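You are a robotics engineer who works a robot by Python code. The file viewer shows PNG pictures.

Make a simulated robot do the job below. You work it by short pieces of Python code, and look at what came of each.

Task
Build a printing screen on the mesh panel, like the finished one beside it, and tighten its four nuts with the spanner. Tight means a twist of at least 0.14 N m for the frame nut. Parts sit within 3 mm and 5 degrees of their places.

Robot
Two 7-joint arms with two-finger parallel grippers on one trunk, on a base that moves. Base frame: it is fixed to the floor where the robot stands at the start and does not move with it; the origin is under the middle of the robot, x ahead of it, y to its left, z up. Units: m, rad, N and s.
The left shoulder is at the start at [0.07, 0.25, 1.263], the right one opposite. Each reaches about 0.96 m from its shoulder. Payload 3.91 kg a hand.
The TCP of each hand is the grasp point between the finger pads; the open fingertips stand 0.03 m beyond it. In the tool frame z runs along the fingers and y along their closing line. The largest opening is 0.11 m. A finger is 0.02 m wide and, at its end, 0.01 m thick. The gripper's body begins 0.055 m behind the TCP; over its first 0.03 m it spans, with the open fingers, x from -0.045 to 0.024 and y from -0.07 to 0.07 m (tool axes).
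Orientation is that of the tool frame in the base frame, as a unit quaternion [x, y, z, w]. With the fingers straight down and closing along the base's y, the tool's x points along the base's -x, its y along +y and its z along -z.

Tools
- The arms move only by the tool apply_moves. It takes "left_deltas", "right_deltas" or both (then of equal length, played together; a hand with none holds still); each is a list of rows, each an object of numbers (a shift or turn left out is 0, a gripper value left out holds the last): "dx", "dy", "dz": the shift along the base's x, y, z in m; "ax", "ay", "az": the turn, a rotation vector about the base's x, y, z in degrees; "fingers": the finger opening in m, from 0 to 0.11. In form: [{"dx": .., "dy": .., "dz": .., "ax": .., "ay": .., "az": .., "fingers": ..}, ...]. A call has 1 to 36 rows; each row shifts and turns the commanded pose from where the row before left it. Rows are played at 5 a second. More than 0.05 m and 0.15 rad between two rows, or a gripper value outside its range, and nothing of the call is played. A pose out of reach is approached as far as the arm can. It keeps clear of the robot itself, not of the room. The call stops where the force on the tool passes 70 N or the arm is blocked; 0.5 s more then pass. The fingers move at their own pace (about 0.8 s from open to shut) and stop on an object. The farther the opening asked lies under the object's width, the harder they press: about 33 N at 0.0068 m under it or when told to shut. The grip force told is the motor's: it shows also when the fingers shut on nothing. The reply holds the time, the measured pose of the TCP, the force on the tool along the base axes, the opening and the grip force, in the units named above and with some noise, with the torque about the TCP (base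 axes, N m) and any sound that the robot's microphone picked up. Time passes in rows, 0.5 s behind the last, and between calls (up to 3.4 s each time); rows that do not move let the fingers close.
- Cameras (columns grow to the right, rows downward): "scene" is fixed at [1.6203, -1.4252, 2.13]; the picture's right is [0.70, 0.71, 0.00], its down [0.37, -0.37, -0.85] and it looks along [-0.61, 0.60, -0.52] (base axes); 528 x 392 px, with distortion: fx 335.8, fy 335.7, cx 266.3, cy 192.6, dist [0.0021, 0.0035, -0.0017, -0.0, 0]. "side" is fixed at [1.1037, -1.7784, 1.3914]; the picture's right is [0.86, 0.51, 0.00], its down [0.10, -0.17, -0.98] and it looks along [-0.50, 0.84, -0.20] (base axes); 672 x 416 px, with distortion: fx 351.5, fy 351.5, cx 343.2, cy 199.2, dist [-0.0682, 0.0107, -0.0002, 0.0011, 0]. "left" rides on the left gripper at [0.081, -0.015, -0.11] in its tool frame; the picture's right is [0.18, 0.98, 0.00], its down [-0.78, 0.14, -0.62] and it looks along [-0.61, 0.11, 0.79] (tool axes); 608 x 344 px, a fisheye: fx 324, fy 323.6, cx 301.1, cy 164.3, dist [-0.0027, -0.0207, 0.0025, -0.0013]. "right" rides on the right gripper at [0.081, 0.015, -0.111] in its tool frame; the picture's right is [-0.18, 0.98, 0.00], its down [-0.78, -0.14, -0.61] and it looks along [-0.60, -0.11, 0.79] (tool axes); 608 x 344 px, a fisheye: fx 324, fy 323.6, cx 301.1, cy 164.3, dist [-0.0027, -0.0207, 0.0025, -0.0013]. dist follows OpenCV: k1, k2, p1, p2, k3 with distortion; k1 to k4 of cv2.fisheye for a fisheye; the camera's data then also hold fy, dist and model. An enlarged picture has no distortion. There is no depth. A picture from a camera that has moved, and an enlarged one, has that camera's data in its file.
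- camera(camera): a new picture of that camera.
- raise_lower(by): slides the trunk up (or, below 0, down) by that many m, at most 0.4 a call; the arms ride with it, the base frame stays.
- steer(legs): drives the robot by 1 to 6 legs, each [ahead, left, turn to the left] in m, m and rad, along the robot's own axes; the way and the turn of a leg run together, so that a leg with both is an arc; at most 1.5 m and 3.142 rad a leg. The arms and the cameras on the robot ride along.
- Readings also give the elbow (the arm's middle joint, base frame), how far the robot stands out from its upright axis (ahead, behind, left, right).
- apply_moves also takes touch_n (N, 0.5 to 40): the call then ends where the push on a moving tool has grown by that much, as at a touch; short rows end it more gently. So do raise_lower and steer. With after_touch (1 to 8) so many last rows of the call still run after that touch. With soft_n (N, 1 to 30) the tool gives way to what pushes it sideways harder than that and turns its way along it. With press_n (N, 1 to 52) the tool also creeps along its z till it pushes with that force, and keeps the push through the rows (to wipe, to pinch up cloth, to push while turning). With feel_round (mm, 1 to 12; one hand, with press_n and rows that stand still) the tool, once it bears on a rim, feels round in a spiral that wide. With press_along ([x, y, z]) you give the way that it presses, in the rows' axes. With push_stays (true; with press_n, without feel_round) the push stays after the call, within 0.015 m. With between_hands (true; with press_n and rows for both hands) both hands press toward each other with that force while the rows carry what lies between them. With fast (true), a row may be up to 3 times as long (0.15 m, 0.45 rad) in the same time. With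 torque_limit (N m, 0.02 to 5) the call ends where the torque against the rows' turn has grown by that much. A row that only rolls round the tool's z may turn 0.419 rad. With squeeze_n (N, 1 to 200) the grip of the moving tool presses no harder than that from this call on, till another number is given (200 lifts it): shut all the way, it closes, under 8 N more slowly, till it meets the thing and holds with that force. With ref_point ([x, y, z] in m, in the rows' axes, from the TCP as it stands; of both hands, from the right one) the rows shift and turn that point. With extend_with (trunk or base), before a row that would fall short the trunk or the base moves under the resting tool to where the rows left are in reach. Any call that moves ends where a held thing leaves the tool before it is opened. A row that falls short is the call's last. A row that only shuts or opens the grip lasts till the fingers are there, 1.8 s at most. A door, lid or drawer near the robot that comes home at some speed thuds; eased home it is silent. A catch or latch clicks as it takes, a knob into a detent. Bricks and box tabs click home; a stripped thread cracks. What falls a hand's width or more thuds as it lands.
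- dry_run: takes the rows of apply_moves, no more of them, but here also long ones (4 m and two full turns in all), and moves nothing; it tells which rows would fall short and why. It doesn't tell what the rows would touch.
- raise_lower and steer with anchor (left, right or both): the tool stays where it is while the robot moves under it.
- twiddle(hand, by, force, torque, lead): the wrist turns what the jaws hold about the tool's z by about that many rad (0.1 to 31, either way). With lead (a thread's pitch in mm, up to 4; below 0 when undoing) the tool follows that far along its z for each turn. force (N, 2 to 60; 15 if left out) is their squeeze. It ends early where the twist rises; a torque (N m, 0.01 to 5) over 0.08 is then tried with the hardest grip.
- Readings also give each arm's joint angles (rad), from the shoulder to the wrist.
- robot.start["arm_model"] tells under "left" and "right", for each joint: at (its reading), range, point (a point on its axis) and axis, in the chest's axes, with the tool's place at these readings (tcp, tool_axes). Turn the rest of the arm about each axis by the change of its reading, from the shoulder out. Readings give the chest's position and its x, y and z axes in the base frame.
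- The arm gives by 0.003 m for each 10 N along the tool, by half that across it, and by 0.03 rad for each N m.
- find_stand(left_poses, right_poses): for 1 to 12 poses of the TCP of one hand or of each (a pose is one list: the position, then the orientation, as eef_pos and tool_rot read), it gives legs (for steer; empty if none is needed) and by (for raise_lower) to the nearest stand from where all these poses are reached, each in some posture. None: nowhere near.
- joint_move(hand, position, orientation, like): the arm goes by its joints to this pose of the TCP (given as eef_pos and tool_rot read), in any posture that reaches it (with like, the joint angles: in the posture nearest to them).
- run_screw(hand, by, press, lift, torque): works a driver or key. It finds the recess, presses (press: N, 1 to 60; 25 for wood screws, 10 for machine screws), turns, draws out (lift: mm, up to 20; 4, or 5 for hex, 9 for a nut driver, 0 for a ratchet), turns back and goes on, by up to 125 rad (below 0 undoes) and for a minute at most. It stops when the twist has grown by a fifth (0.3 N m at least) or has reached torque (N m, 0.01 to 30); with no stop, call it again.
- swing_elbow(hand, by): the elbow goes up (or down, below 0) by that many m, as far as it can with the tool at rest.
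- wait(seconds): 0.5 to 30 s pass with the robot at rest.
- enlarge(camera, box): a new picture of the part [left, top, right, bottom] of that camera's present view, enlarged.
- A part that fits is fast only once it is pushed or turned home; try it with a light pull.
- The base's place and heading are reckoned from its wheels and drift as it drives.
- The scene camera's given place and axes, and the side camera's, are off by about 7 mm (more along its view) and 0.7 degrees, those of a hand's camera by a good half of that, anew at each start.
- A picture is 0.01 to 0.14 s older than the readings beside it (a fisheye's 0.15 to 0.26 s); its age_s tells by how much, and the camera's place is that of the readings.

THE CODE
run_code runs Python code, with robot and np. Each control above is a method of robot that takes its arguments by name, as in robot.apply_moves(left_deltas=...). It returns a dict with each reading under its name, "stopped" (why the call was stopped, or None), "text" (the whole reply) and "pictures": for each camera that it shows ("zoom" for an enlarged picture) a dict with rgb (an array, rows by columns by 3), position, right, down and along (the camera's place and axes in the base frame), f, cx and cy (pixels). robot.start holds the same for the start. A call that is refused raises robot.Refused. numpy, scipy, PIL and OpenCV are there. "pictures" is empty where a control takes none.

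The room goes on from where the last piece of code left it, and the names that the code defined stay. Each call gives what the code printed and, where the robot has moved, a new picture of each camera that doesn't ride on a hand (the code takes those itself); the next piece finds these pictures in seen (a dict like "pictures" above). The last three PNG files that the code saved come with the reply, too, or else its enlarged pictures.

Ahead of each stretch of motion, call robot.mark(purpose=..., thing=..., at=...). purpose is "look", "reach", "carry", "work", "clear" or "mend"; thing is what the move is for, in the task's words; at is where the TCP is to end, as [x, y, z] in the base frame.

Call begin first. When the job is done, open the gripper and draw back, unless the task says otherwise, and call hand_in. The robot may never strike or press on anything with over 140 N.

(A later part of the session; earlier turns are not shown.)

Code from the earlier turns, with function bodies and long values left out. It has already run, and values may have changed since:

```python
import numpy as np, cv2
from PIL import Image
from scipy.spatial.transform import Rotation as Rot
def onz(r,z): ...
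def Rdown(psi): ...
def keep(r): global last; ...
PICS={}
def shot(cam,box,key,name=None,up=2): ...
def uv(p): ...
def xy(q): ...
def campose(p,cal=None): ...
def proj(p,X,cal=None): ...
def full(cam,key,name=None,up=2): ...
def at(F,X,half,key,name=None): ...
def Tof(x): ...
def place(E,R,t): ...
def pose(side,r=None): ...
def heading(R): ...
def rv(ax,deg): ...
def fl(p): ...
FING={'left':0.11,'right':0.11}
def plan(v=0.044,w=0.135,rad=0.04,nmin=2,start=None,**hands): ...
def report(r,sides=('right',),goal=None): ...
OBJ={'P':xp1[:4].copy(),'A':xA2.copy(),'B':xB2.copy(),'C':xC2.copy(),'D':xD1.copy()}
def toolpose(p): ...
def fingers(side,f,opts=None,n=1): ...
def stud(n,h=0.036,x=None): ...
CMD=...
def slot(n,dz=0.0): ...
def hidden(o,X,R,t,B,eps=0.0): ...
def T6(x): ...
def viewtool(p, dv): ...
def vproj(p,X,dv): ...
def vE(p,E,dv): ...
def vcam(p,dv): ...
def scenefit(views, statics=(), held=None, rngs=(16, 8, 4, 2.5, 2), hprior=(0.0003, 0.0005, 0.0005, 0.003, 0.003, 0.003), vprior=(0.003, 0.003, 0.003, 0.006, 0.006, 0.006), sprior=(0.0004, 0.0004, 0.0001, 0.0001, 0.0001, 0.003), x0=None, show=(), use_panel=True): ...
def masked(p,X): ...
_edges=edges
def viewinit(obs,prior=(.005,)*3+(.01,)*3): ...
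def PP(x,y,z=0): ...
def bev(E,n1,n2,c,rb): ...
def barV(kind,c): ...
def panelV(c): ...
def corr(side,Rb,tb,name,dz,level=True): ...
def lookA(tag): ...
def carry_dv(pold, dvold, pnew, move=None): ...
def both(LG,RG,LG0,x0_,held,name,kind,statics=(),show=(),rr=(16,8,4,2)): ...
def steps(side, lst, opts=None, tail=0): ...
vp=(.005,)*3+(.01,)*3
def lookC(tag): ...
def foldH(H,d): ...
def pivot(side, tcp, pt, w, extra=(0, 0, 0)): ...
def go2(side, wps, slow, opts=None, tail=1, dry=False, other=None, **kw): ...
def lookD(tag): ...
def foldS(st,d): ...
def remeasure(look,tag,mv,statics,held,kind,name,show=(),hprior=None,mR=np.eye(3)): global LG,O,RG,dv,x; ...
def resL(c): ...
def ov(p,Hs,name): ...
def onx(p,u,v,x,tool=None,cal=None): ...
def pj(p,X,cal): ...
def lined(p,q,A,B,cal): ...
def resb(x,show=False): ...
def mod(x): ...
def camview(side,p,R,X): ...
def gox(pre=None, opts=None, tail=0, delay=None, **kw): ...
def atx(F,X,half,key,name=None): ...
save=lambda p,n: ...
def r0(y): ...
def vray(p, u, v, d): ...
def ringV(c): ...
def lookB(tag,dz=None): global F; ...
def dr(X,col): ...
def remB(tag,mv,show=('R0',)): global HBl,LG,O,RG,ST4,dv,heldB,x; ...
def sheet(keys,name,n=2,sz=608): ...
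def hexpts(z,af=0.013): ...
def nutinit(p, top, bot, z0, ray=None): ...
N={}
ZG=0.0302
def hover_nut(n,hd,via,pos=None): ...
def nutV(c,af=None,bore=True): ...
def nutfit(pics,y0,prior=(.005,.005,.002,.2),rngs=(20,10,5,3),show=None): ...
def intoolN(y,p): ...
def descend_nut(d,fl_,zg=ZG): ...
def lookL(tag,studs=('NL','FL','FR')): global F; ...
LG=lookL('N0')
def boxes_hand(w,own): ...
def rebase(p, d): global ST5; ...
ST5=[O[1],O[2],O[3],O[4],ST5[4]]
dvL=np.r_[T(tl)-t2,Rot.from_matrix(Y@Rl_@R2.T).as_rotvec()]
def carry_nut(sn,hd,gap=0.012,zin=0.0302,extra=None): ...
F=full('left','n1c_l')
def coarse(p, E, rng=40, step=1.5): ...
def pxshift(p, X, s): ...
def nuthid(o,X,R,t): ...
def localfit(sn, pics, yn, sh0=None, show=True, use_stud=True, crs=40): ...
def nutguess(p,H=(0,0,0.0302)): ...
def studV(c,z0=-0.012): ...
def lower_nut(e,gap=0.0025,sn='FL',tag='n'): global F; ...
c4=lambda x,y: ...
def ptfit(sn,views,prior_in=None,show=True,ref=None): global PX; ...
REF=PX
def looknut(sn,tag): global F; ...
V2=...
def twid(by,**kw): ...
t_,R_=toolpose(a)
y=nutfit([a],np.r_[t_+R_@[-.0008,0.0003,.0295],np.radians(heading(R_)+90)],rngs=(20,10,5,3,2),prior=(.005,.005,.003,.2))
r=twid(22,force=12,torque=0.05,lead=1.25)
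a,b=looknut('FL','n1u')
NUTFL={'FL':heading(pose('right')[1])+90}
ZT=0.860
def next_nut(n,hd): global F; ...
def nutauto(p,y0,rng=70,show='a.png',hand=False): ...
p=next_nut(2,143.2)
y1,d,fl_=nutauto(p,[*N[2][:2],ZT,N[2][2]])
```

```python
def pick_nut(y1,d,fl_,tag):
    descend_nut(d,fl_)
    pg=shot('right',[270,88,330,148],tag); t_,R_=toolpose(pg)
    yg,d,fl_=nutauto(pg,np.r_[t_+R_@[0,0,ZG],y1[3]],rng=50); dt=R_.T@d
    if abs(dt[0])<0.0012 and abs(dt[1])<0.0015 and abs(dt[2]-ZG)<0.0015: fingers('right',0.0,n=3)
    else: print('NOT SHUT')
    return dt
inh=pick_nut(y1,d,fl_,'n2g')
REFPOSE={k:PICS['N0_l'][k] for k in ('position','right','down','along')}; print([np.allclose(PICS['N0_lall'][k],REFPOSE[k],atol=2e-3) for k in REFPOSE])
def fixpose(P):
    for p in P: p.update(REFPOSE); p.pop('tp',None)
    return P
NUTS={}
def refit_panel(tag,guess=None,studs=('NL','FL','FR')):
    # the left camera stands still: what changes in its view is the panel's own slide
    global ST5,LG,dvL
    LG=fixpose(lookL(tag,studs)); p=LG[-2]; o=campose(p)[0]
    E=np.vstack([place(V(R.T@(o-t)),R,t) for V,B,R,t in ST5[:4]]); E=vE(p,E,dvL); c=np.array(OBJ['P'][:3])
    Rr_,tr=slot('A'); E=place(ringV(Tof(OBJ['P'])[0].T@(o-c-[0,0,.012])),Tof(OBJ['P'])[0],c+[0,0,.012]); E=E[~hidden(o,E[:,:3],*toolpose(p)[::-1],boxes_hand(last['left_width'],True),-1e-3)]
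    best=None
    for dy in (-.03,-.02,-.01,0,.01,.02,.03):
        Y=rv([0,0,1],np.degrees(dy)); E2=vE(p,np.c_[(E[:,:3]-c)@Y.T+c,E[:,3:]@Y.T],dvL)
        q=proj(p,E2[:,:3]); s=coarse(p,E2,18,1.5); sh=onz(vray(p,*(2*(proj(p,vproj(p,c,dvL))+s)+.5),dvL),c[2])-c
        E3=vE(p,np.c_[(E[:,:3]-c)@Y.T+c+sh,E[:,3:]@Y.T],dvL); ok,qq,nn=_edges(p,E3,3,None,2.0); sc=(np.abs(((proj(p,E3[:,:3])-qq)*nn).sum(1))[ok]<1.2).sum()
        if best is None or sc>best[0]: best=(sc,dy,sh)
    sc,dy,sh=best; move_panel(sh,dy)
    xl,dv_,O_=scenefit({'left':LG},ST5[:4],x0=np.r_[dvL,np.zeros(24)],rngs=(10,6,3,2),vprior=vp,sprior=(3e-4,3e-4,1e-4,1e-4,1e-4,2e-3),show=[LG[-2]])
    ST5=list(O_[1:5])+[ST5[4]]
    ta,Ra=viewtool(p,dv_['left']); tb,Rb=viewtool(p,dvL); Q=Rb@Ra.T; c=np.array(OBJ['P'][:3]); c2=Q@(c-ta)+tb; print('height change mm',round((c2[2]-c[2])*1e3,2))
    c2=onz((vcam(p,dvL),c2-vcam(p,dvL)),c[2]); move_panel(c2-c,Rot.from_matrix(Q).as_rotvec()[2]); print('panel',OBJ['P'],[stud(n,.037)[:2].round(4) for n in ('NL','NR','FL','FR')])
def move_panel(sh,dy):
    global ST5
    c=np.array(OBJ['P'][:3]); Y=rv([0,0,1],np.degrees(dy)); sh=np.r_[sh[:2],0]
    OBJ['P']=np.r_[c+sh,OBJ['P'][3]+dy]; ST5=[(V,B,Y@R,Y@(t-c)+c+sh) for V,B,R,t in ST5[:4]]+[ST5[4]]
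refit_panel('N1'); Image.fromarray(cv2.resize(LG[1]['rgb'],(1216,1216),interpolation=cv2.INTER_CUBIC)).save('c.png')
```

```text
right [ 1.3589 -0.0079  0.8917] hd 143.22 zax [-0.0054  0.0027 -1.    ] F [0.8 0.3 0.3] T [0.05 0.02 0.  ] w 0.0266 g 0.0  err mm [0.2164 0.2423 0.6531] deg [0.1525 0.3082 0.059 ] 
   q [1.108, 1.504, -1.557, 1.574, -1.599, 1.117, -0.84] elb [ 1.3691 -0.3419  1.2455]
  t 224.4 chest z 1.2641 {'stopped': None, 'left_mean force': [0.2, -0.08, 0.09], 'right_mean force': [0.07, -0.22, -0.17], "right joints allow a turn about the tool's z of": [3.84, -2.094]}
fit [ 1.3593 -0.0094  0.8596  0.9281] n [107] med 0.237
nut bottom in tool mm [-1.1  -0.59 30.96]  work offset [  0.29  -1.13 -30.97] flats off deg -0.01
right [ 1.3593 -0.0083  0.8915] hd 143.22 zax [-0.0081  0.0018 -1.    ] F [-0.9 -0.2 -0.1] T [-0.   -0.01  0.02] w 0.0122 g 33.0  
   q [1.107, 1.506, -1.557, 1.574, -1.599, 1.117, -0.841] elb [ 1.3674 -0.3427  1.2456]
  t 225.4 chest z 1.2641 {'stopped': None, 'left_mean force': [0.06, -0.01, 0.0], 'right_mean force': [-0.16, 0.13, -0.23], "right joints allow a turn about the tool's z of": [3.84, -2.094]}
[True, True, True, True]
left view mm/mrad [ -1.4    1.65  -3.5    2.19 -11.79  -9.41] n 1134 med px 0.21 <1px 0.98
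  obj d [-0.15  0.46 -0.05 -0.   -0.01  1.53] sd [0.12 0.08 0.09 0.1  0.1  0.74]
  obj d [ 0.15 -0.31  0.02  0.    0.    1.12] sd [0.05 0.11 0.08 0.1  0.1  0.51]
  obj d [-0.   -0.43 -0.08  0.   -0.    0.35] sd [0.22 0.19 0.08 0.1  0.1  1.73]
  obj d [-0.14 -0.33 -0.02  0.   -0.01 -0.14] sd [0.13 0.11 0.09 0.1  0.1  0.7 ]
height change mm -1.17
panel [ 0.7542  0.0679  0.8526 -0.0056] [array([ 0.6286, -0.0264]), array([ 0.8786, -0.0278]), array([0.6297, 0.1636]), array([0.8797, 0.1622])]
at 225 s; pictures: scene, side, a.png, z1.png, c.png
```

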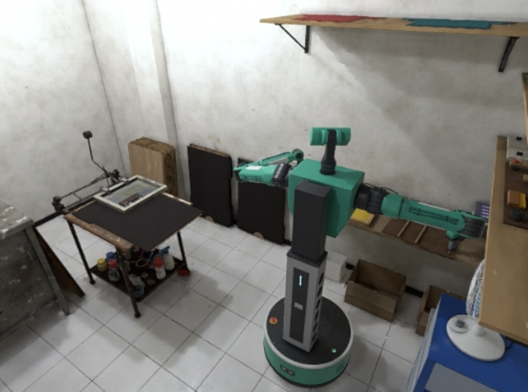

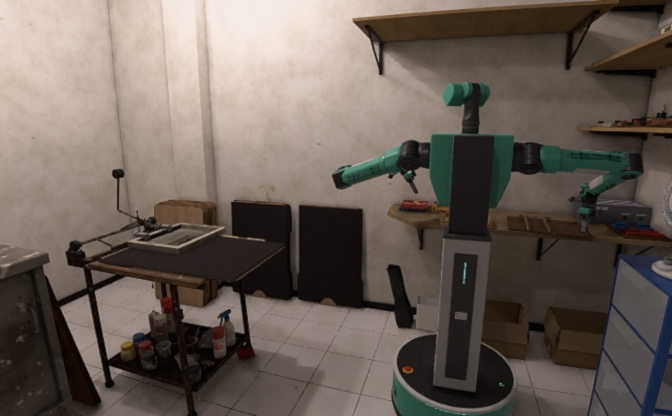

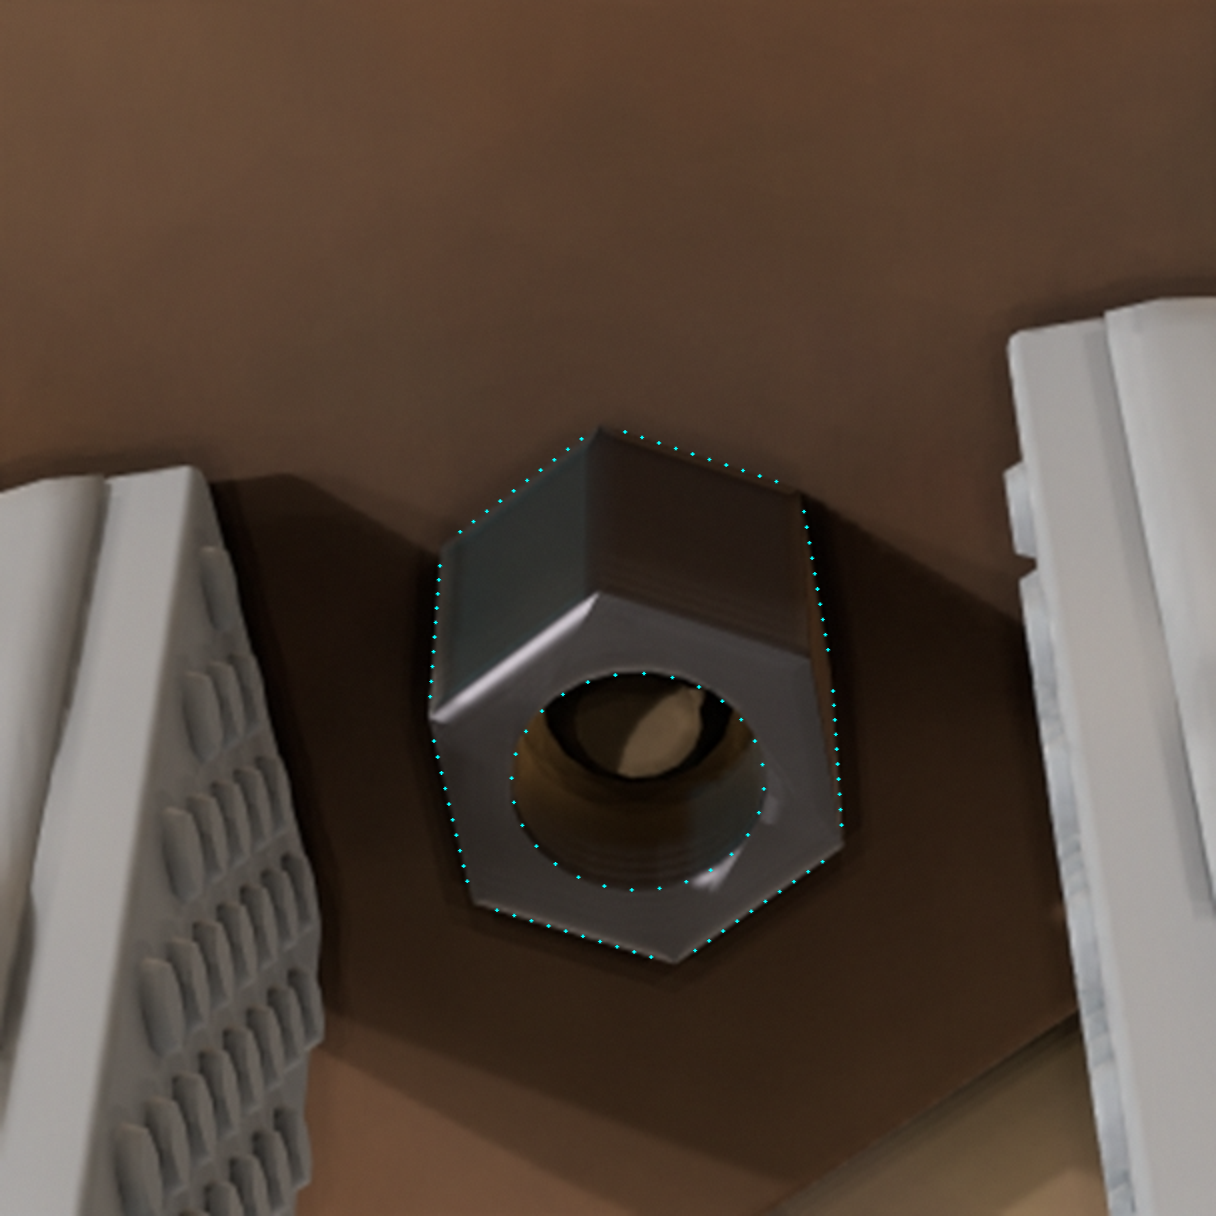

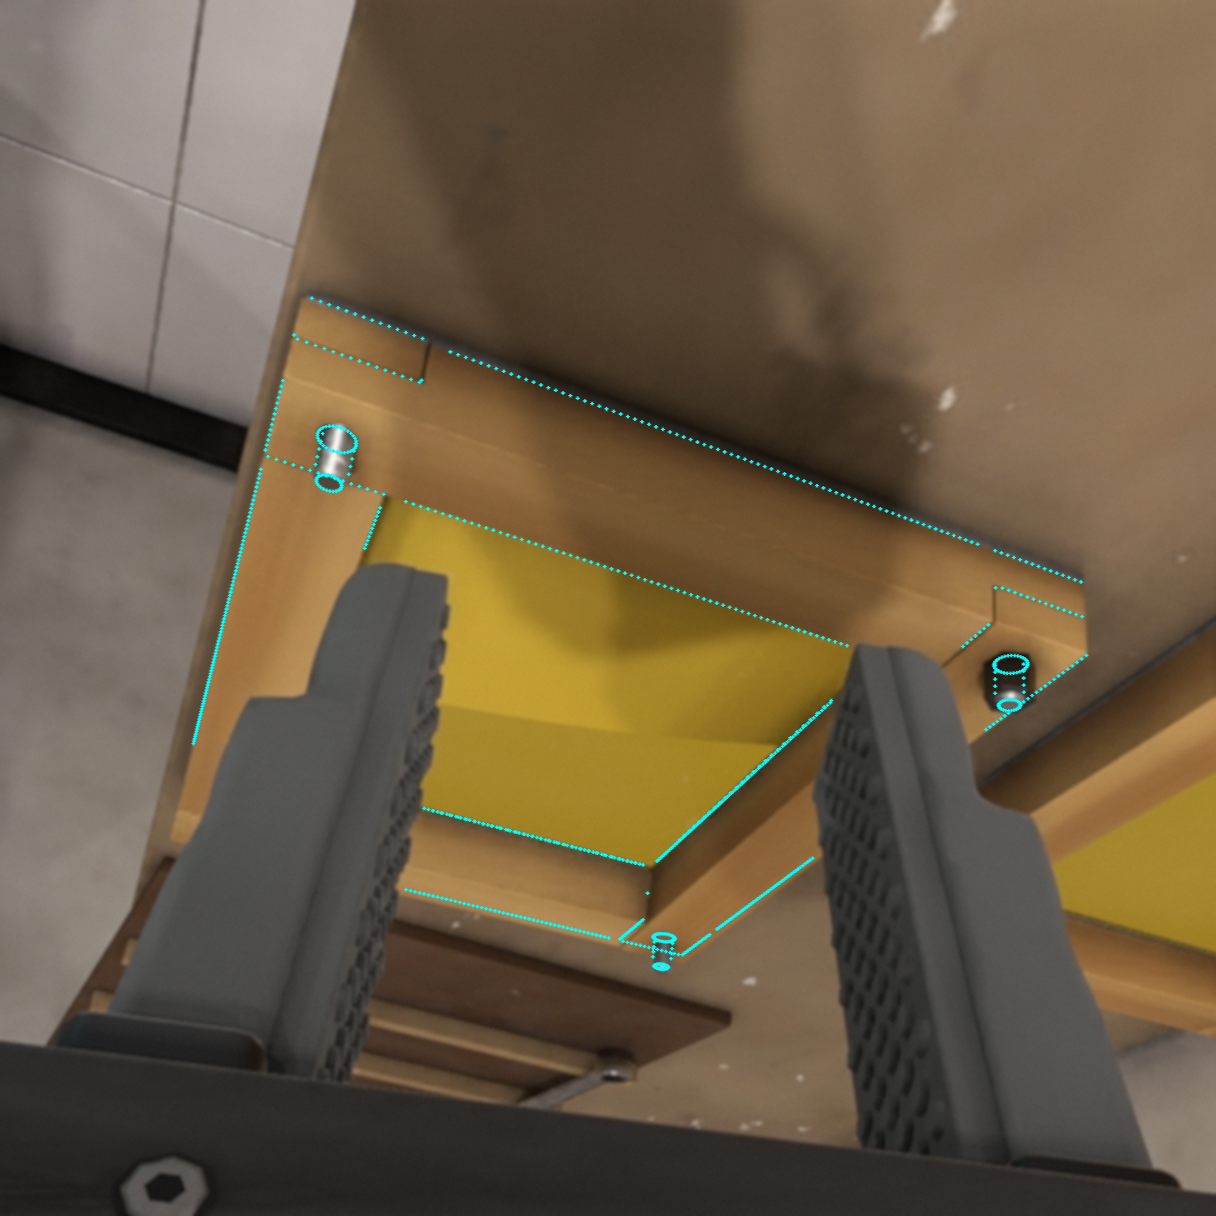

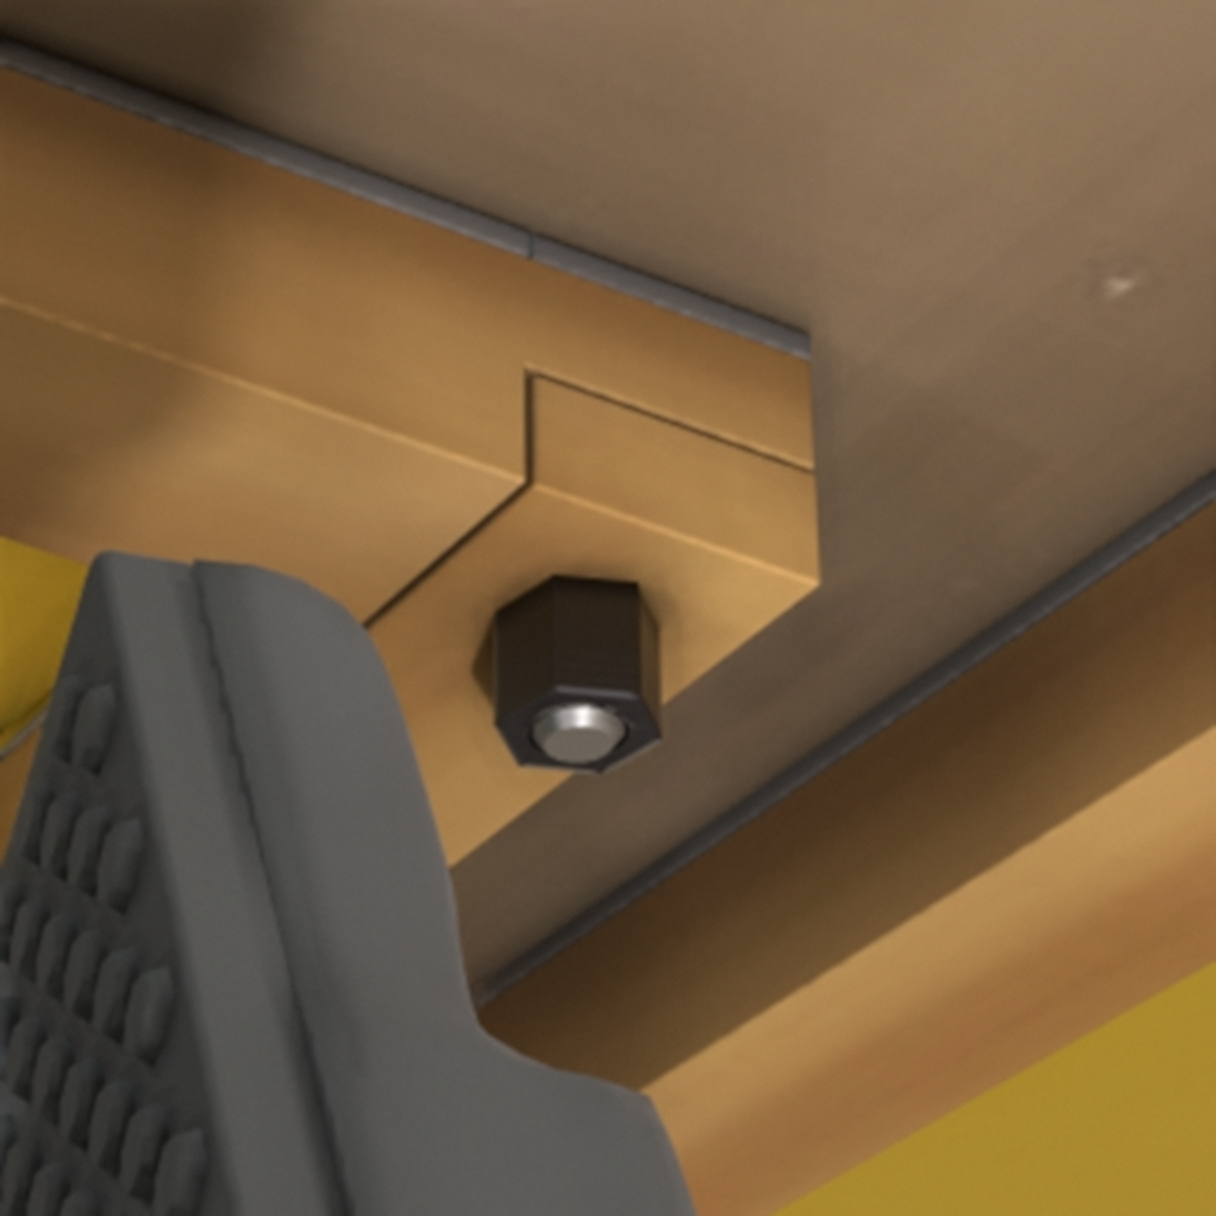

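```python
p0=PICS['N0_lall']; t0,R0=toolpose(p0); Q=Rot.from_rotvec(dvL[3:]).as_matrix()
REFPOSE=dict(position=xy(Q@(uv(p0['position'])-t0)+t0+dvL[:3]),**{k:xy(Q@uv(np.array(p0[k]))) for k in ('right','down','along')}); dvL=np.zeros(6)
STF=[(V,B,R.copy(),t.copy()) for V,B,R,t in ST5]
def refit_panel(tag,studs=('NL','FL','FR'),rngs=(14,8,4,2),new=True):
    global ST5,LG
    if new: LG=lookL(tag,studs)
    fixpose(LG); p=LG[-2]; use=[q for q,n in zip(LG,studs) if n not in NUTFL]+LG[-2:]
    best=None
    for st in ([0,0,0],[.003,0,0],[-.003,0,0],[0,.003,0],[0,-.003,0],[0,0,.012],[0,0,-.012]):
        import io,contextlib; buf=io.StringIO()
        with contextlib.redirect_stdout(buf): xl,dv_,O_=scenefit({'left':[p]},ST5[:4],x0=np.r_[st[0],st[1],0,0,0,st[2],np.zeros(24)],rngs=(10,5,3),vprior=(.01,.01,2e-4,5e-4,5e-4,.05),sprior=(1e-4,1e-4,1e-4,1e-4,1e-4,1e-3))
        n=int(buf.getvalue().split(' n ')[1].split()[0])*float(buf.getvalue().split('<1px')[1].split()[0])
        if best is None or n>best[0]: best=(n,xl)
    xl,dv_,O_=scenefit({'left':use},ST5[:4],x0=best[1],rngs=(6,3,2),vprior=(.01,.01,2e-4,5e-4,5e-4,.05),sprior=(3e-4,3e-4,1e-4,1e-4,1e-4,2e-3),show=[p])
    ST5=list(O_[1:5])+[ST5[4]]
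    ta,Ra=viewtool(p,dv_['left']); tb,Rb=toolpose(p); Q=Rb@Ra.T; c=np.array(OBJ['P'][:3]); c2=Q@(c-ta)+tb; o=campose(p)[0]
    c2=onz((o,c2-o),c[2]); move_panel(c2-c,Rot.from_matrix(Q).as_rotvec()[2]); print('panel',OBJ['P'],[stud(n,.037)[:2].round(4) for n in ('NL','NR','FL','FR')])
refit_panel('N1',new=False)
```

```text
left view mm/mrad [-2.86 -0.03  0.21 -0.4   0.16 -2.89] n 1087 med px 0.21 <1px 0.98
  obj d [-0.32 -0.31 -0.06 -0.   -0.01 -1.66] sd [0.12 0.07 0.09 0.1  0.1  0.72]
  obj d [-0.02  0.3  -0.06  0.   -0.   -0.14] sd [0.04 0.12 0.08 0.1  0.1  0.69]
  obj d [-0.1   0.26  0.05 -0.    0.   -0.43] sd [0.12 0.21 0.08 0.1  0.1  1.79]
  obj d [ 0.96  0.51  0.16  0.   -0.01  3.58] sd [0.16 0.09 0.08 0.1  0.1  0.62]
panel [ 0.7566  0.0688  0.8526 -0.0027] [array([ 0.6314, -0.0259]), array([ 0.8814, -0.0266]), array([0.6319, 0.1641]), array([0.8819, 0.1634])]
at 225 s; pictures: z1.png
```

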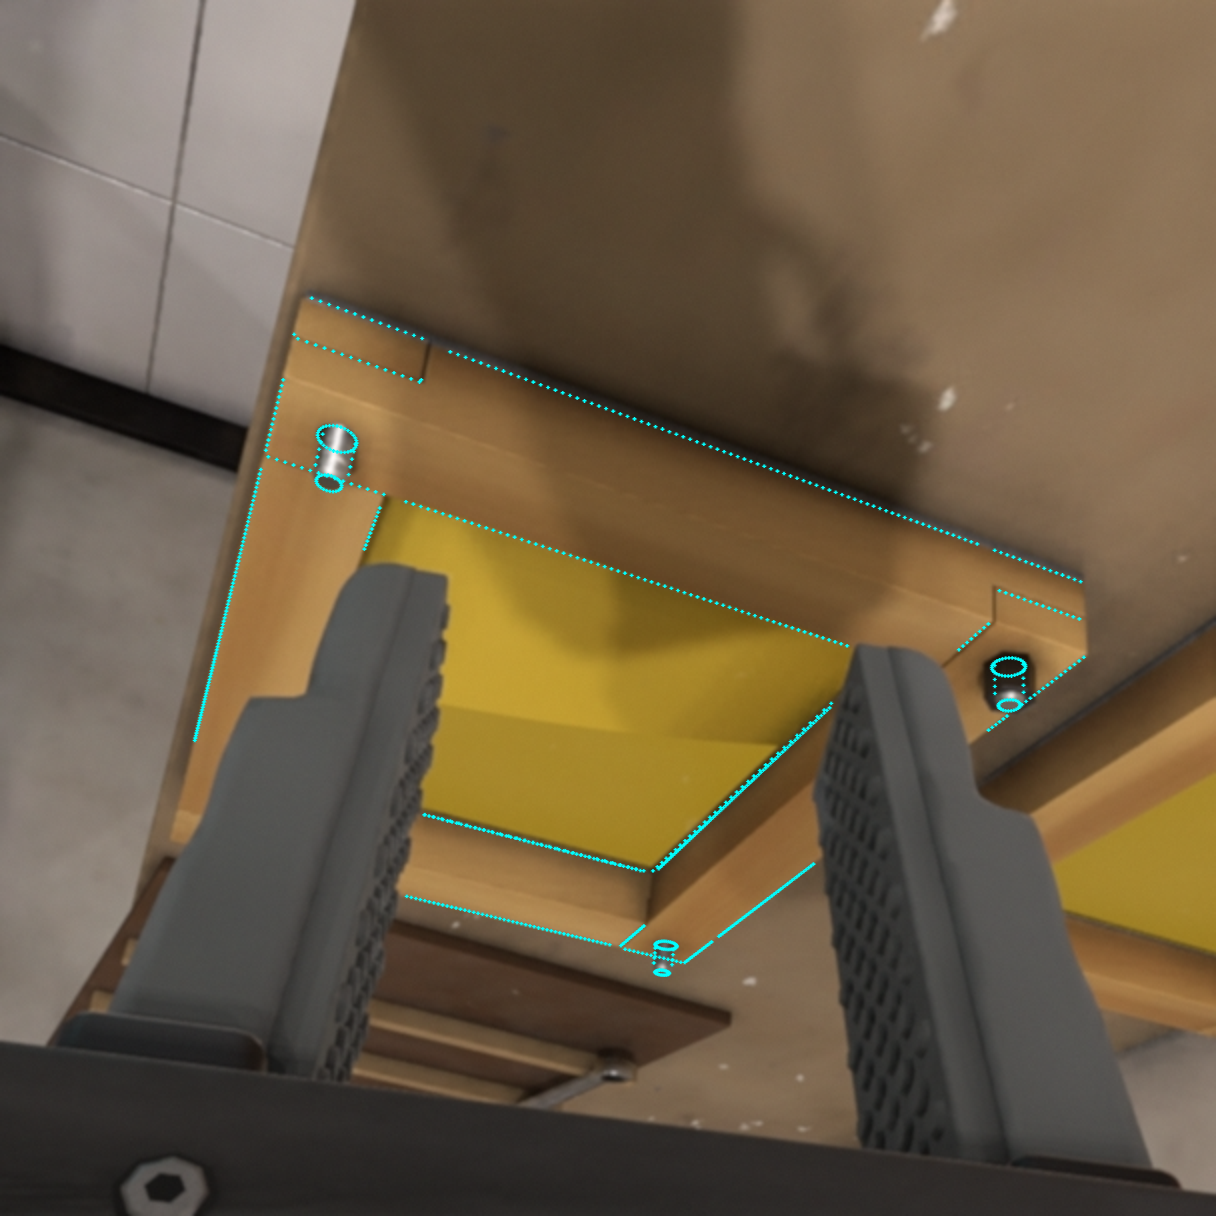

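```python
def carry_nut(sn,hd,inh,gap=0.011,off=(0.0038,-0.0012),extra=None):
    global F
    pr,Rr=CMD['right']; s=stud(sn,.037); c=s-Rdown(hd)@np.array([inh[0],0,inh[2]])
    robot.mark(purpose='carry',thing='nut, onto its stud',at=fl(c-[0,0,.008]))
    slow=[(-0.002,0.0015,-0.006),(-0.0012,0.001,-0.004),(-0.0006,0.0005,-0.003)]
    ph=c+[off[0],off[1],gap]-np.sum(slow,0)
    pre=[{'dz':0.002},{'dz':0.005},{'dz':0.009}]; p1=pr+[0,0,0.016]; CMD['right']=(p1,Rr)
    dirn=(ph-p1); dirn[2]=0; dirn/=np.linalg.norm(dirn); h0=heading(Rr)%360
    wps=[(np.r_[(p1+dirn*0.05)[:2],0.955],Rdown(h0+(hd-h0)*0.08)),(np.r_[(ph-dirn*0.05)[:2],0.968],Rdown(hd-(hd-h0)*0.08)),(ph,Rdown(hd))]
    rows,goal=plan(start=CMD,right=wps); rw=pre+rows['right_deltas']; p=goal['right'][0]
    for s_ in slow:
        d=xy(np.array(s_)); rw.append(dict(dx=float(d[0]),dy=float(d[1]),dz=float(d[2]))); p=p+np.array(s_)
    rw+=[{},{}]; kw={'right_deltas':rw}
    if extra: kw['left_deltas']=extra+[{} for _ in range(len(rw)-len(extra))]
    r=keep(robot.apply_moves(**kw)); g={'right':(p,goal['right'][1])}
    CMD['right']=g['right'] if r['stopped'] is None and np.linalg.norm(pose('right')[0]-p)<0.006 else pose('right'); report(r,('right',),g)
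    return looknut(sn,sn+'c',h=.046)
def looknut(sn,tag,h=.04):
    global F
    F=full('right',tag); a=shot('right',[276,80,330,134] if h>.04 else [276,86,330,140],tag+'_z','b.png'); F=fixpose([full('left',tag+'_l')])[0]; b=fixpose([at(F,stud(sn,h),27,tag+'_lz')])[0]
    Image.fromarray(cv2.resize(b['rgb'][152:456,152:456],(1216,1216),interpolation=cv2.INTER_CUBIC)).save('c.png'); return a,b
a,b=carry_nut('NL',190,inh)
```

```text
right [ 0.6346 -0.0268  0.9317] hd -169.79 zax [-0.0023 -0.0059 -1.    ] F [-0.1 -0.2 -0.3] T [ 0.04 -0.02  0.01] w 0.0122 g 32.9  err mm [0.498  0.4929 0.1547] deg [-0.3377  0.1319  0.215 ] 
   q [1.281, 0.15, -1.648, 1.798, -1.874, 1.517, -0.07] elb [ 1.0083 -0.0084  1.1486]
  t 231.8 chest z 1.2633 {'stopped': None, 'left_mean force': [0.17, 0.13, -0.27], 'right_mean force': [-0.39, 0.0, -0.14], "right joints allow a turn about the tool's z of": [3.316, -2.967]}
at 232 s; pictures: scene, side, b.png, c.png
```

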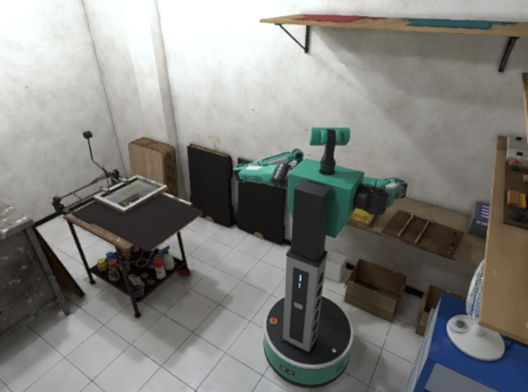

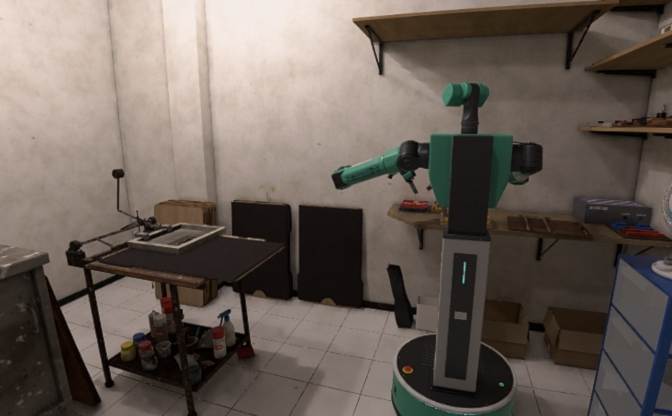

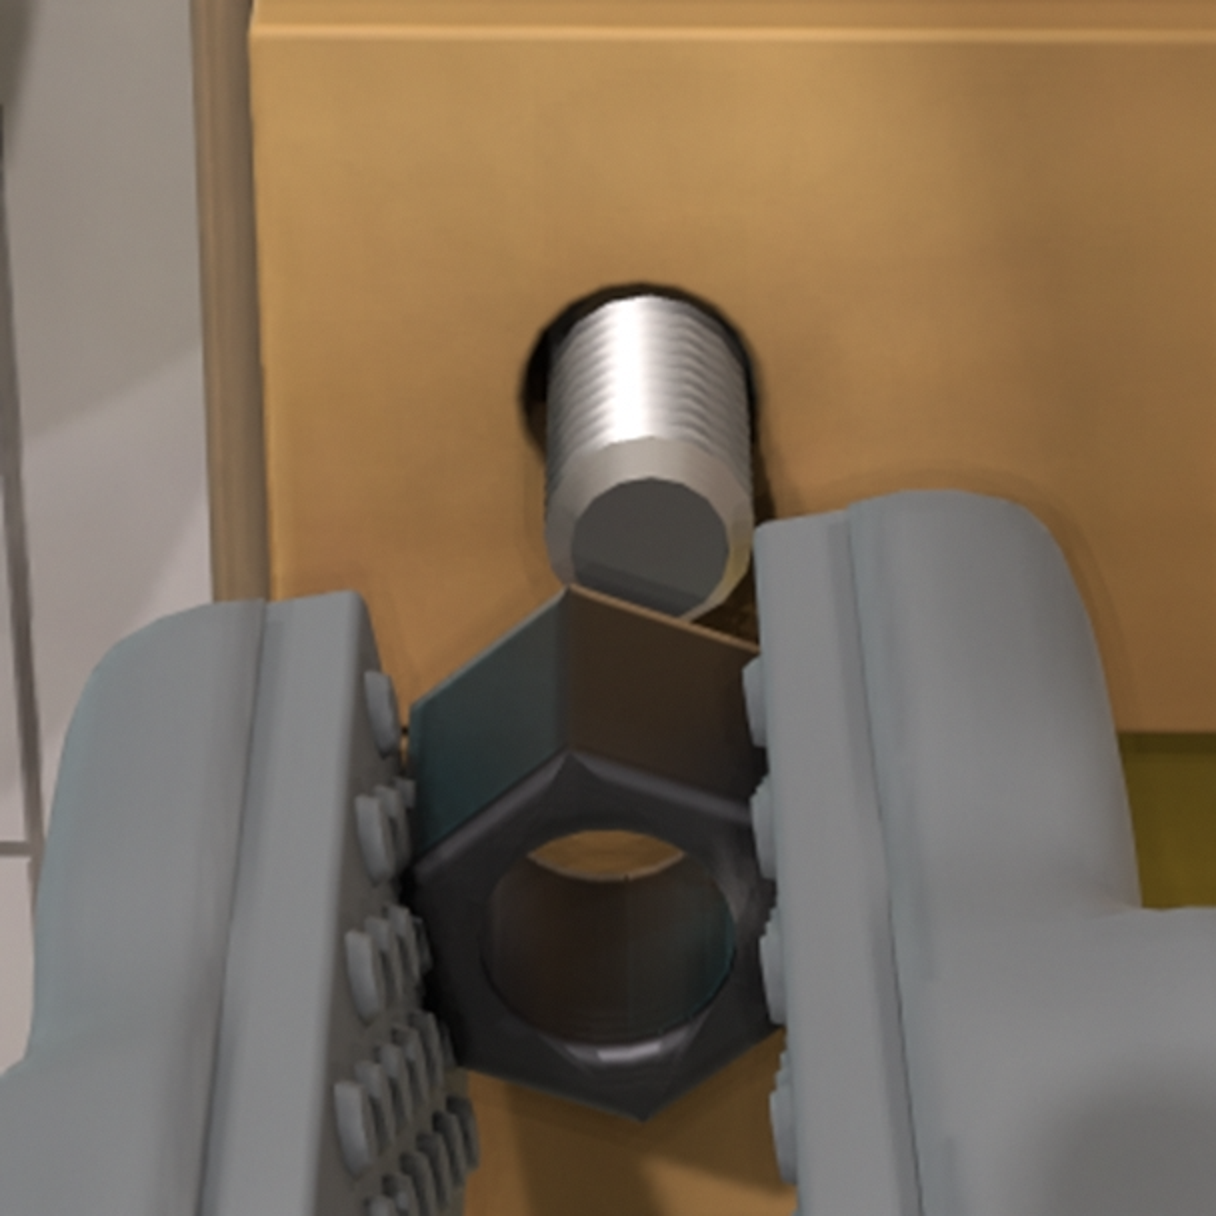

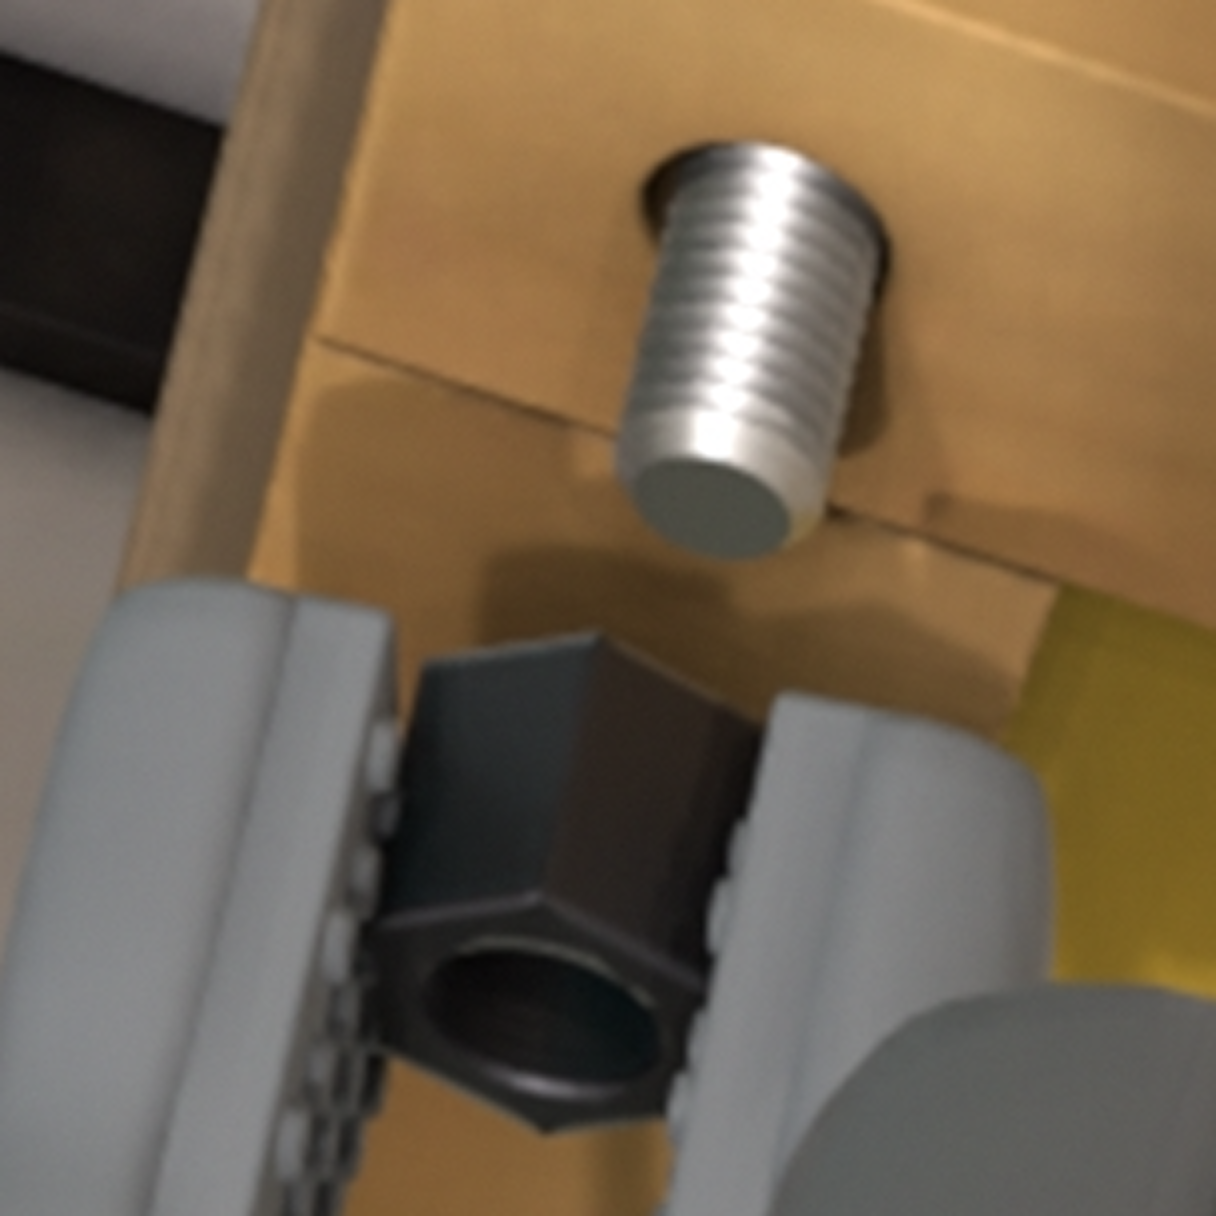

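```python
V=[(a,dict(top=(650,548),topn=(650,478),chn=(649,437),r1=(642,281),r2=(251,34),bn=(570,586),tn=(573,752),tf=(644,1121),bore=(609.5,937.5))),(b,dict(top=c4(712,509),r1=c4(319,338),r2=c4(1058,583),r3=c4(640,195),bn=c4(601,633),tn=c4(541,895),bore=c4(541,1012),tf=c4(546,1135)))]
e=ptfit('NL',V,prior_in=np.array([inh[0],0,inh[2]]),show=False); REF=PX
def lower_nut(e,sn,gap=0.003):
    mv=np.array([-e[0],-e[1],gap-e[2]]); fr=[0.3,0.35,0.22,0.13]; fx=[0.4,0.35,0.18,0.07]
    steps('right',[(mv[0]*a,mv[1]*a,mv[2]*b) for a,b in zip(fx,fr)],opts=dict(touch_n=3),tail=2)
    return looknut(sn,sn+'d')
a,b=lower_nut(e,'NL')
```

```text
nut bottom from stud top mm [ 4.12 -1.49  9.15] sd [0.21 0.05 0.36] in hand [-1.65 -0.13 31.63] shifts [ 1.3  0.6  1.3  1.6 -0.1  0.1] max res 1.9
right [ 0.6314 -0.0268  0.927 ] hd -169.79 zax [-0.0024 -0.0079 -1.    ] F [-0.1  0.   0. ] T [ 0.03 -0.03  0.  ] w 0.0122 g 33.2  err mm [ 1.4843 -1.0483  1.6029] deg [-0.4521  0.1377  0.215 ] 
   q [1.274, 0.138, -1.653, 1.78, -1.881, 1.51, -0.073] elb [ 1.0042 -0.0097  1.149 ]
  t 233.1 chest z 1.2633 {'stopped': None, 'left_mean force': [-0.26, 0.38, 0.11], 'right_mean force': [-0.57, -0.03, -0.19], "right joints allow a turn about the tool's z of": [3.316, -2.967]}
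at 233 s; pictures: scene, side, b.png, c.png
```

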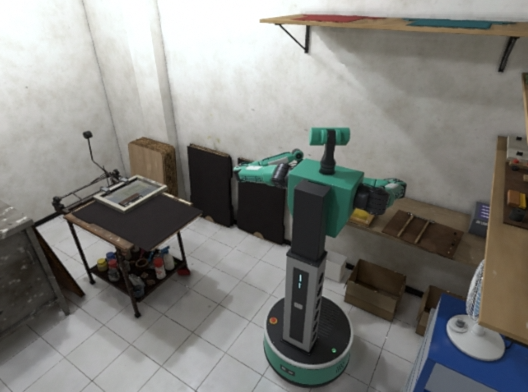

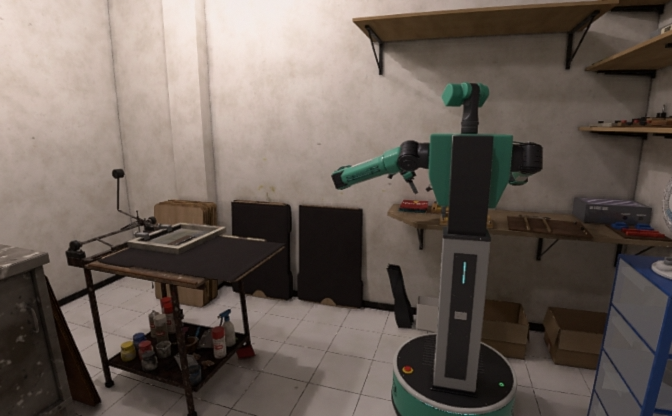

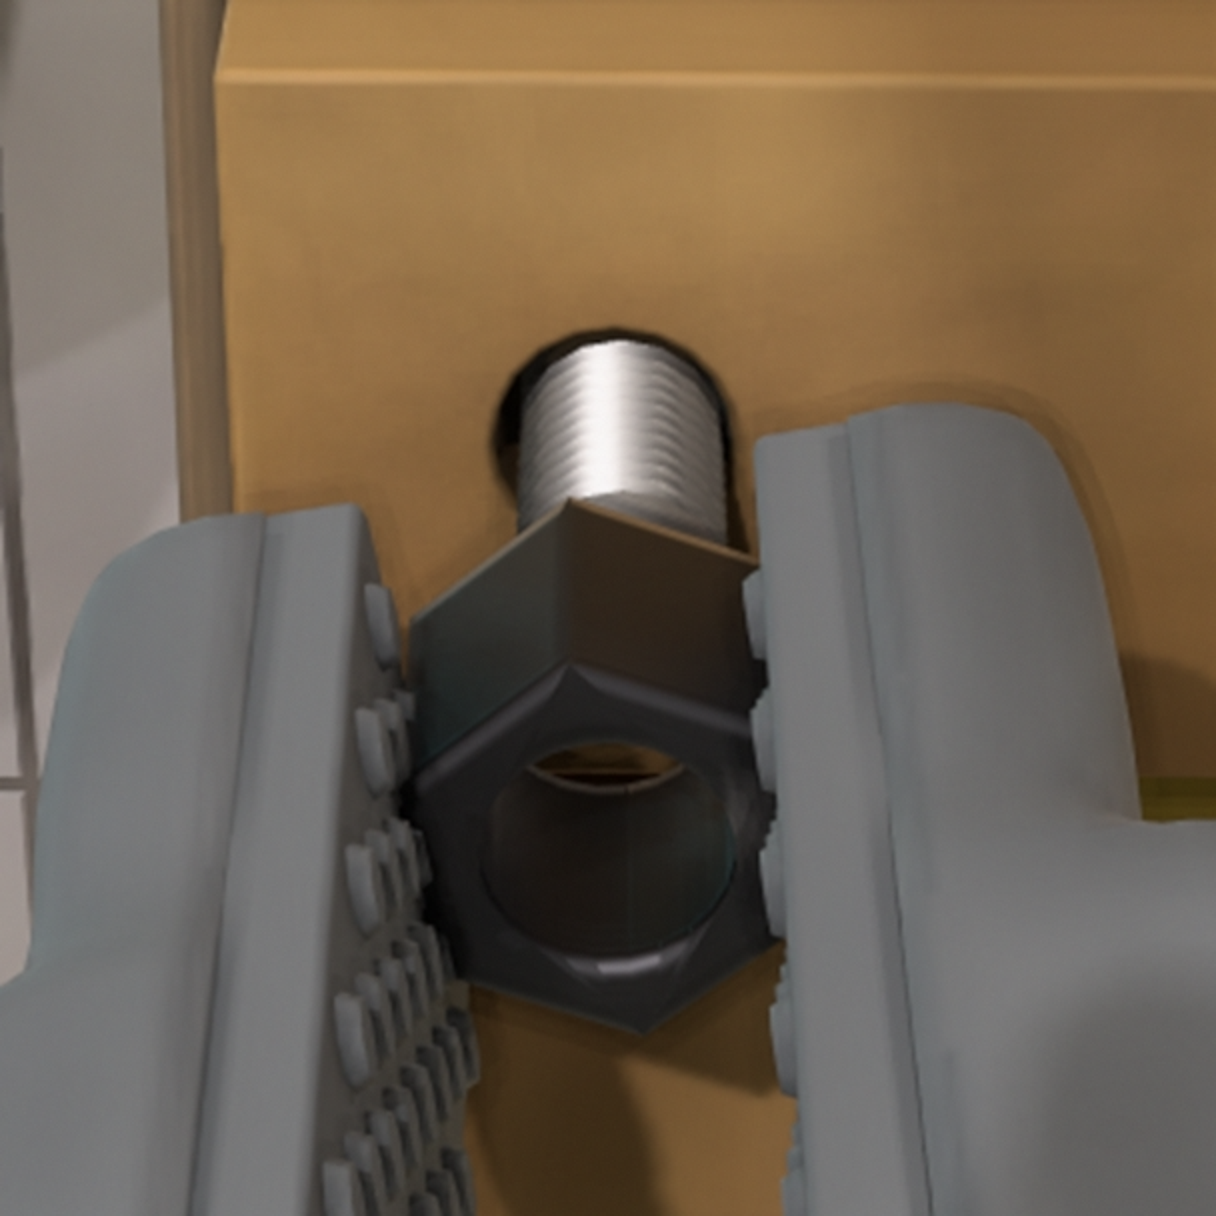

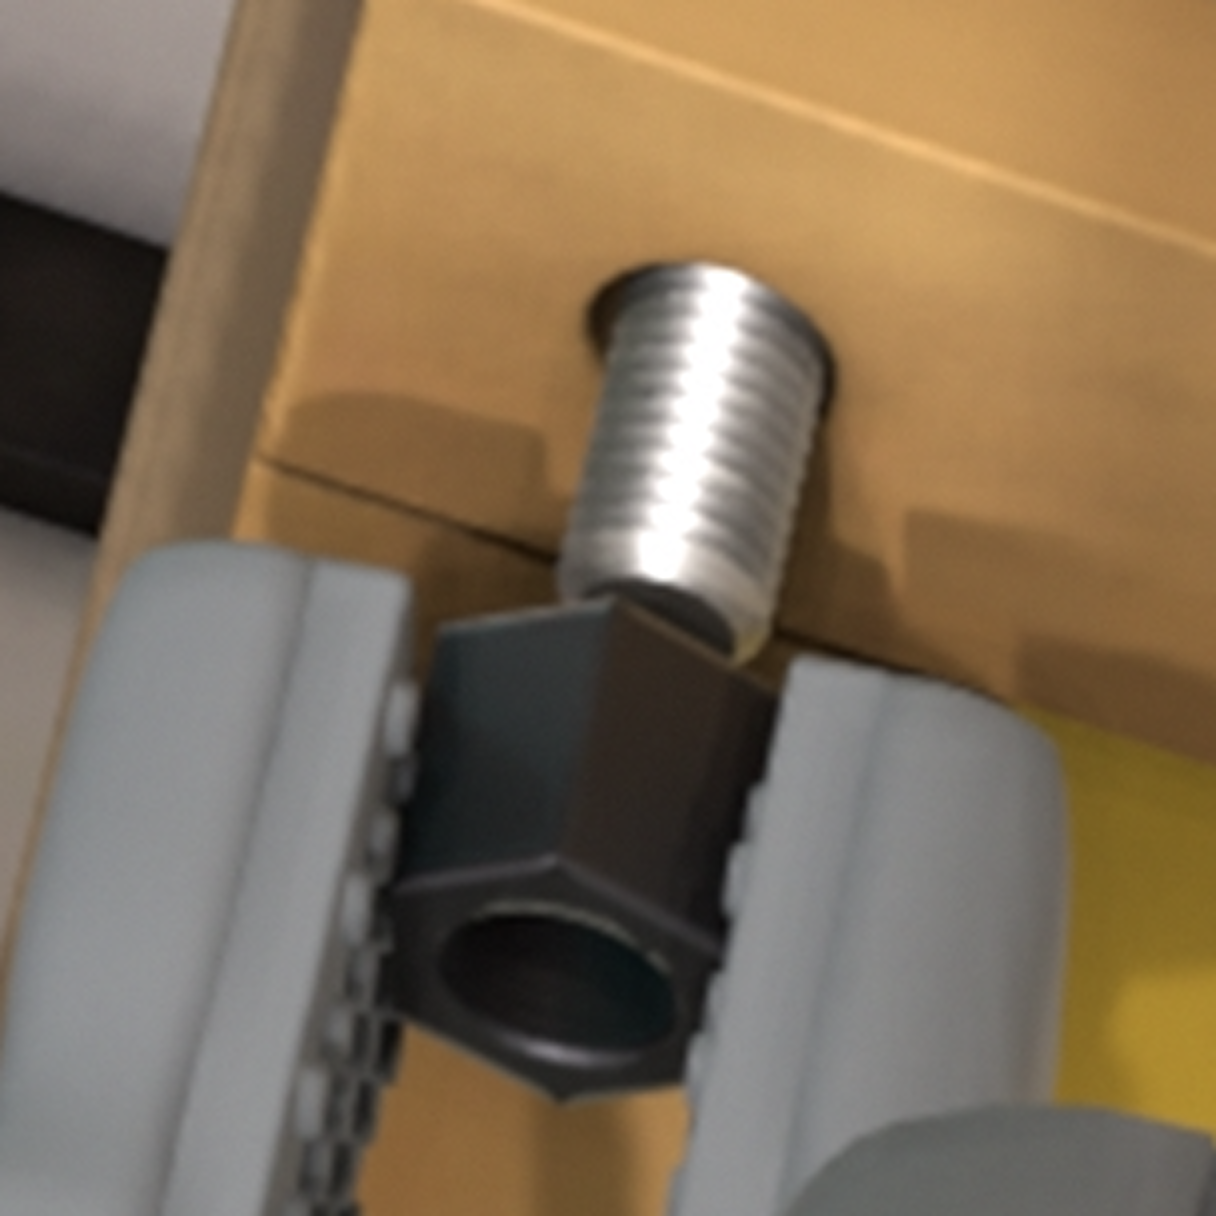

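```python
V=[(a,dict(chn=(622,491),r1=(616,326),r2=(216,76),bn=(570,498),tn=(573,664),tf=(644,1033),bore=(609.5,849.5))),(b,dict(top=c4(655,631),r1=c4(259,458),r3=c4(585,315),bn=c4(617,597),tn=c4(558,860),bore=c4(558,978),tf=c4(562,1103)))]
e=ptfit('NL',V,prior_in=np.array([inh[0],0,inh[2]]),ref=REF,show=False)
```

```text
nut bottom from stud top mm [ 1.11 -0.49  3.6 ] sd [0.17 0.05 0.26] in hand [-1.48 -0.11 31.44] shifts [ 0.7 -0.5  1.7  0.1 -0.1  1.3] max res 2.1
at 233 s; pictures: none, as the robot has not moved
```

```python
def seat_nut(e,sn):
    g=e[2]-0.0005; z0=pose('right')[0][2]
    lst=[(-e[0]*0.55,-e[1]*0.55,-g*0.4),(-e[0]*0.35,-e[1]*0.35,-g*0.35),(-e[0]*0.1,-e[1]*0.1,-g*0.25),(0,0,-0.001),(0,0,-0.0015),(0,0,-0.002),(0,0,-0.002)]+[(0,0,-0.001)]*6
    r=steps('right',lst,opts=dict(touch_n=3),tail=1); print('went down mm',round((z0-pose('right')[0][2])*1e3,1),'expected',round(e[2]*1e3+8.2,1))
    return looknut(sn,sn+'e')
a,b=seat_nut(e,'NL')
```

```text
right [ 0.6301 -0.0253  0.9218] hd -169.79 zax [-0.0024 -0.0079 -1.    ] F [-0.3 -0.3 -0.9] T [-0.02  0.02 -0.05] w 0.0122 g 33.0  err mm [ 1.2606 -0.0204 12.0053] deg [-0.4521  0.1377  0.215 ] 
   q [1.267, 0.133, -1.658, 1.77, -1.888, 1.504, -0.077] elb [ 1.0013 -0.0087  1.1426]
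  t 235.0 chest z 1.2633 {'stopped': "stopped in row 7 (right hand): the force on the tool changed by as much as was asked; the commanded pose now lies on the row's line, as far along as the tool got", "right joints allow a turn about the tool's z of": [3.316, -2.967], 'stopped in row 7 (right hand)': "the force on the tool changed by as much as was asked; the commanded pose now lies on the row's line, as far along as the tool got"}
went down mm 5.2 expected 11.8
at 235 s; pictures: scene, side, b.png, c.png
```

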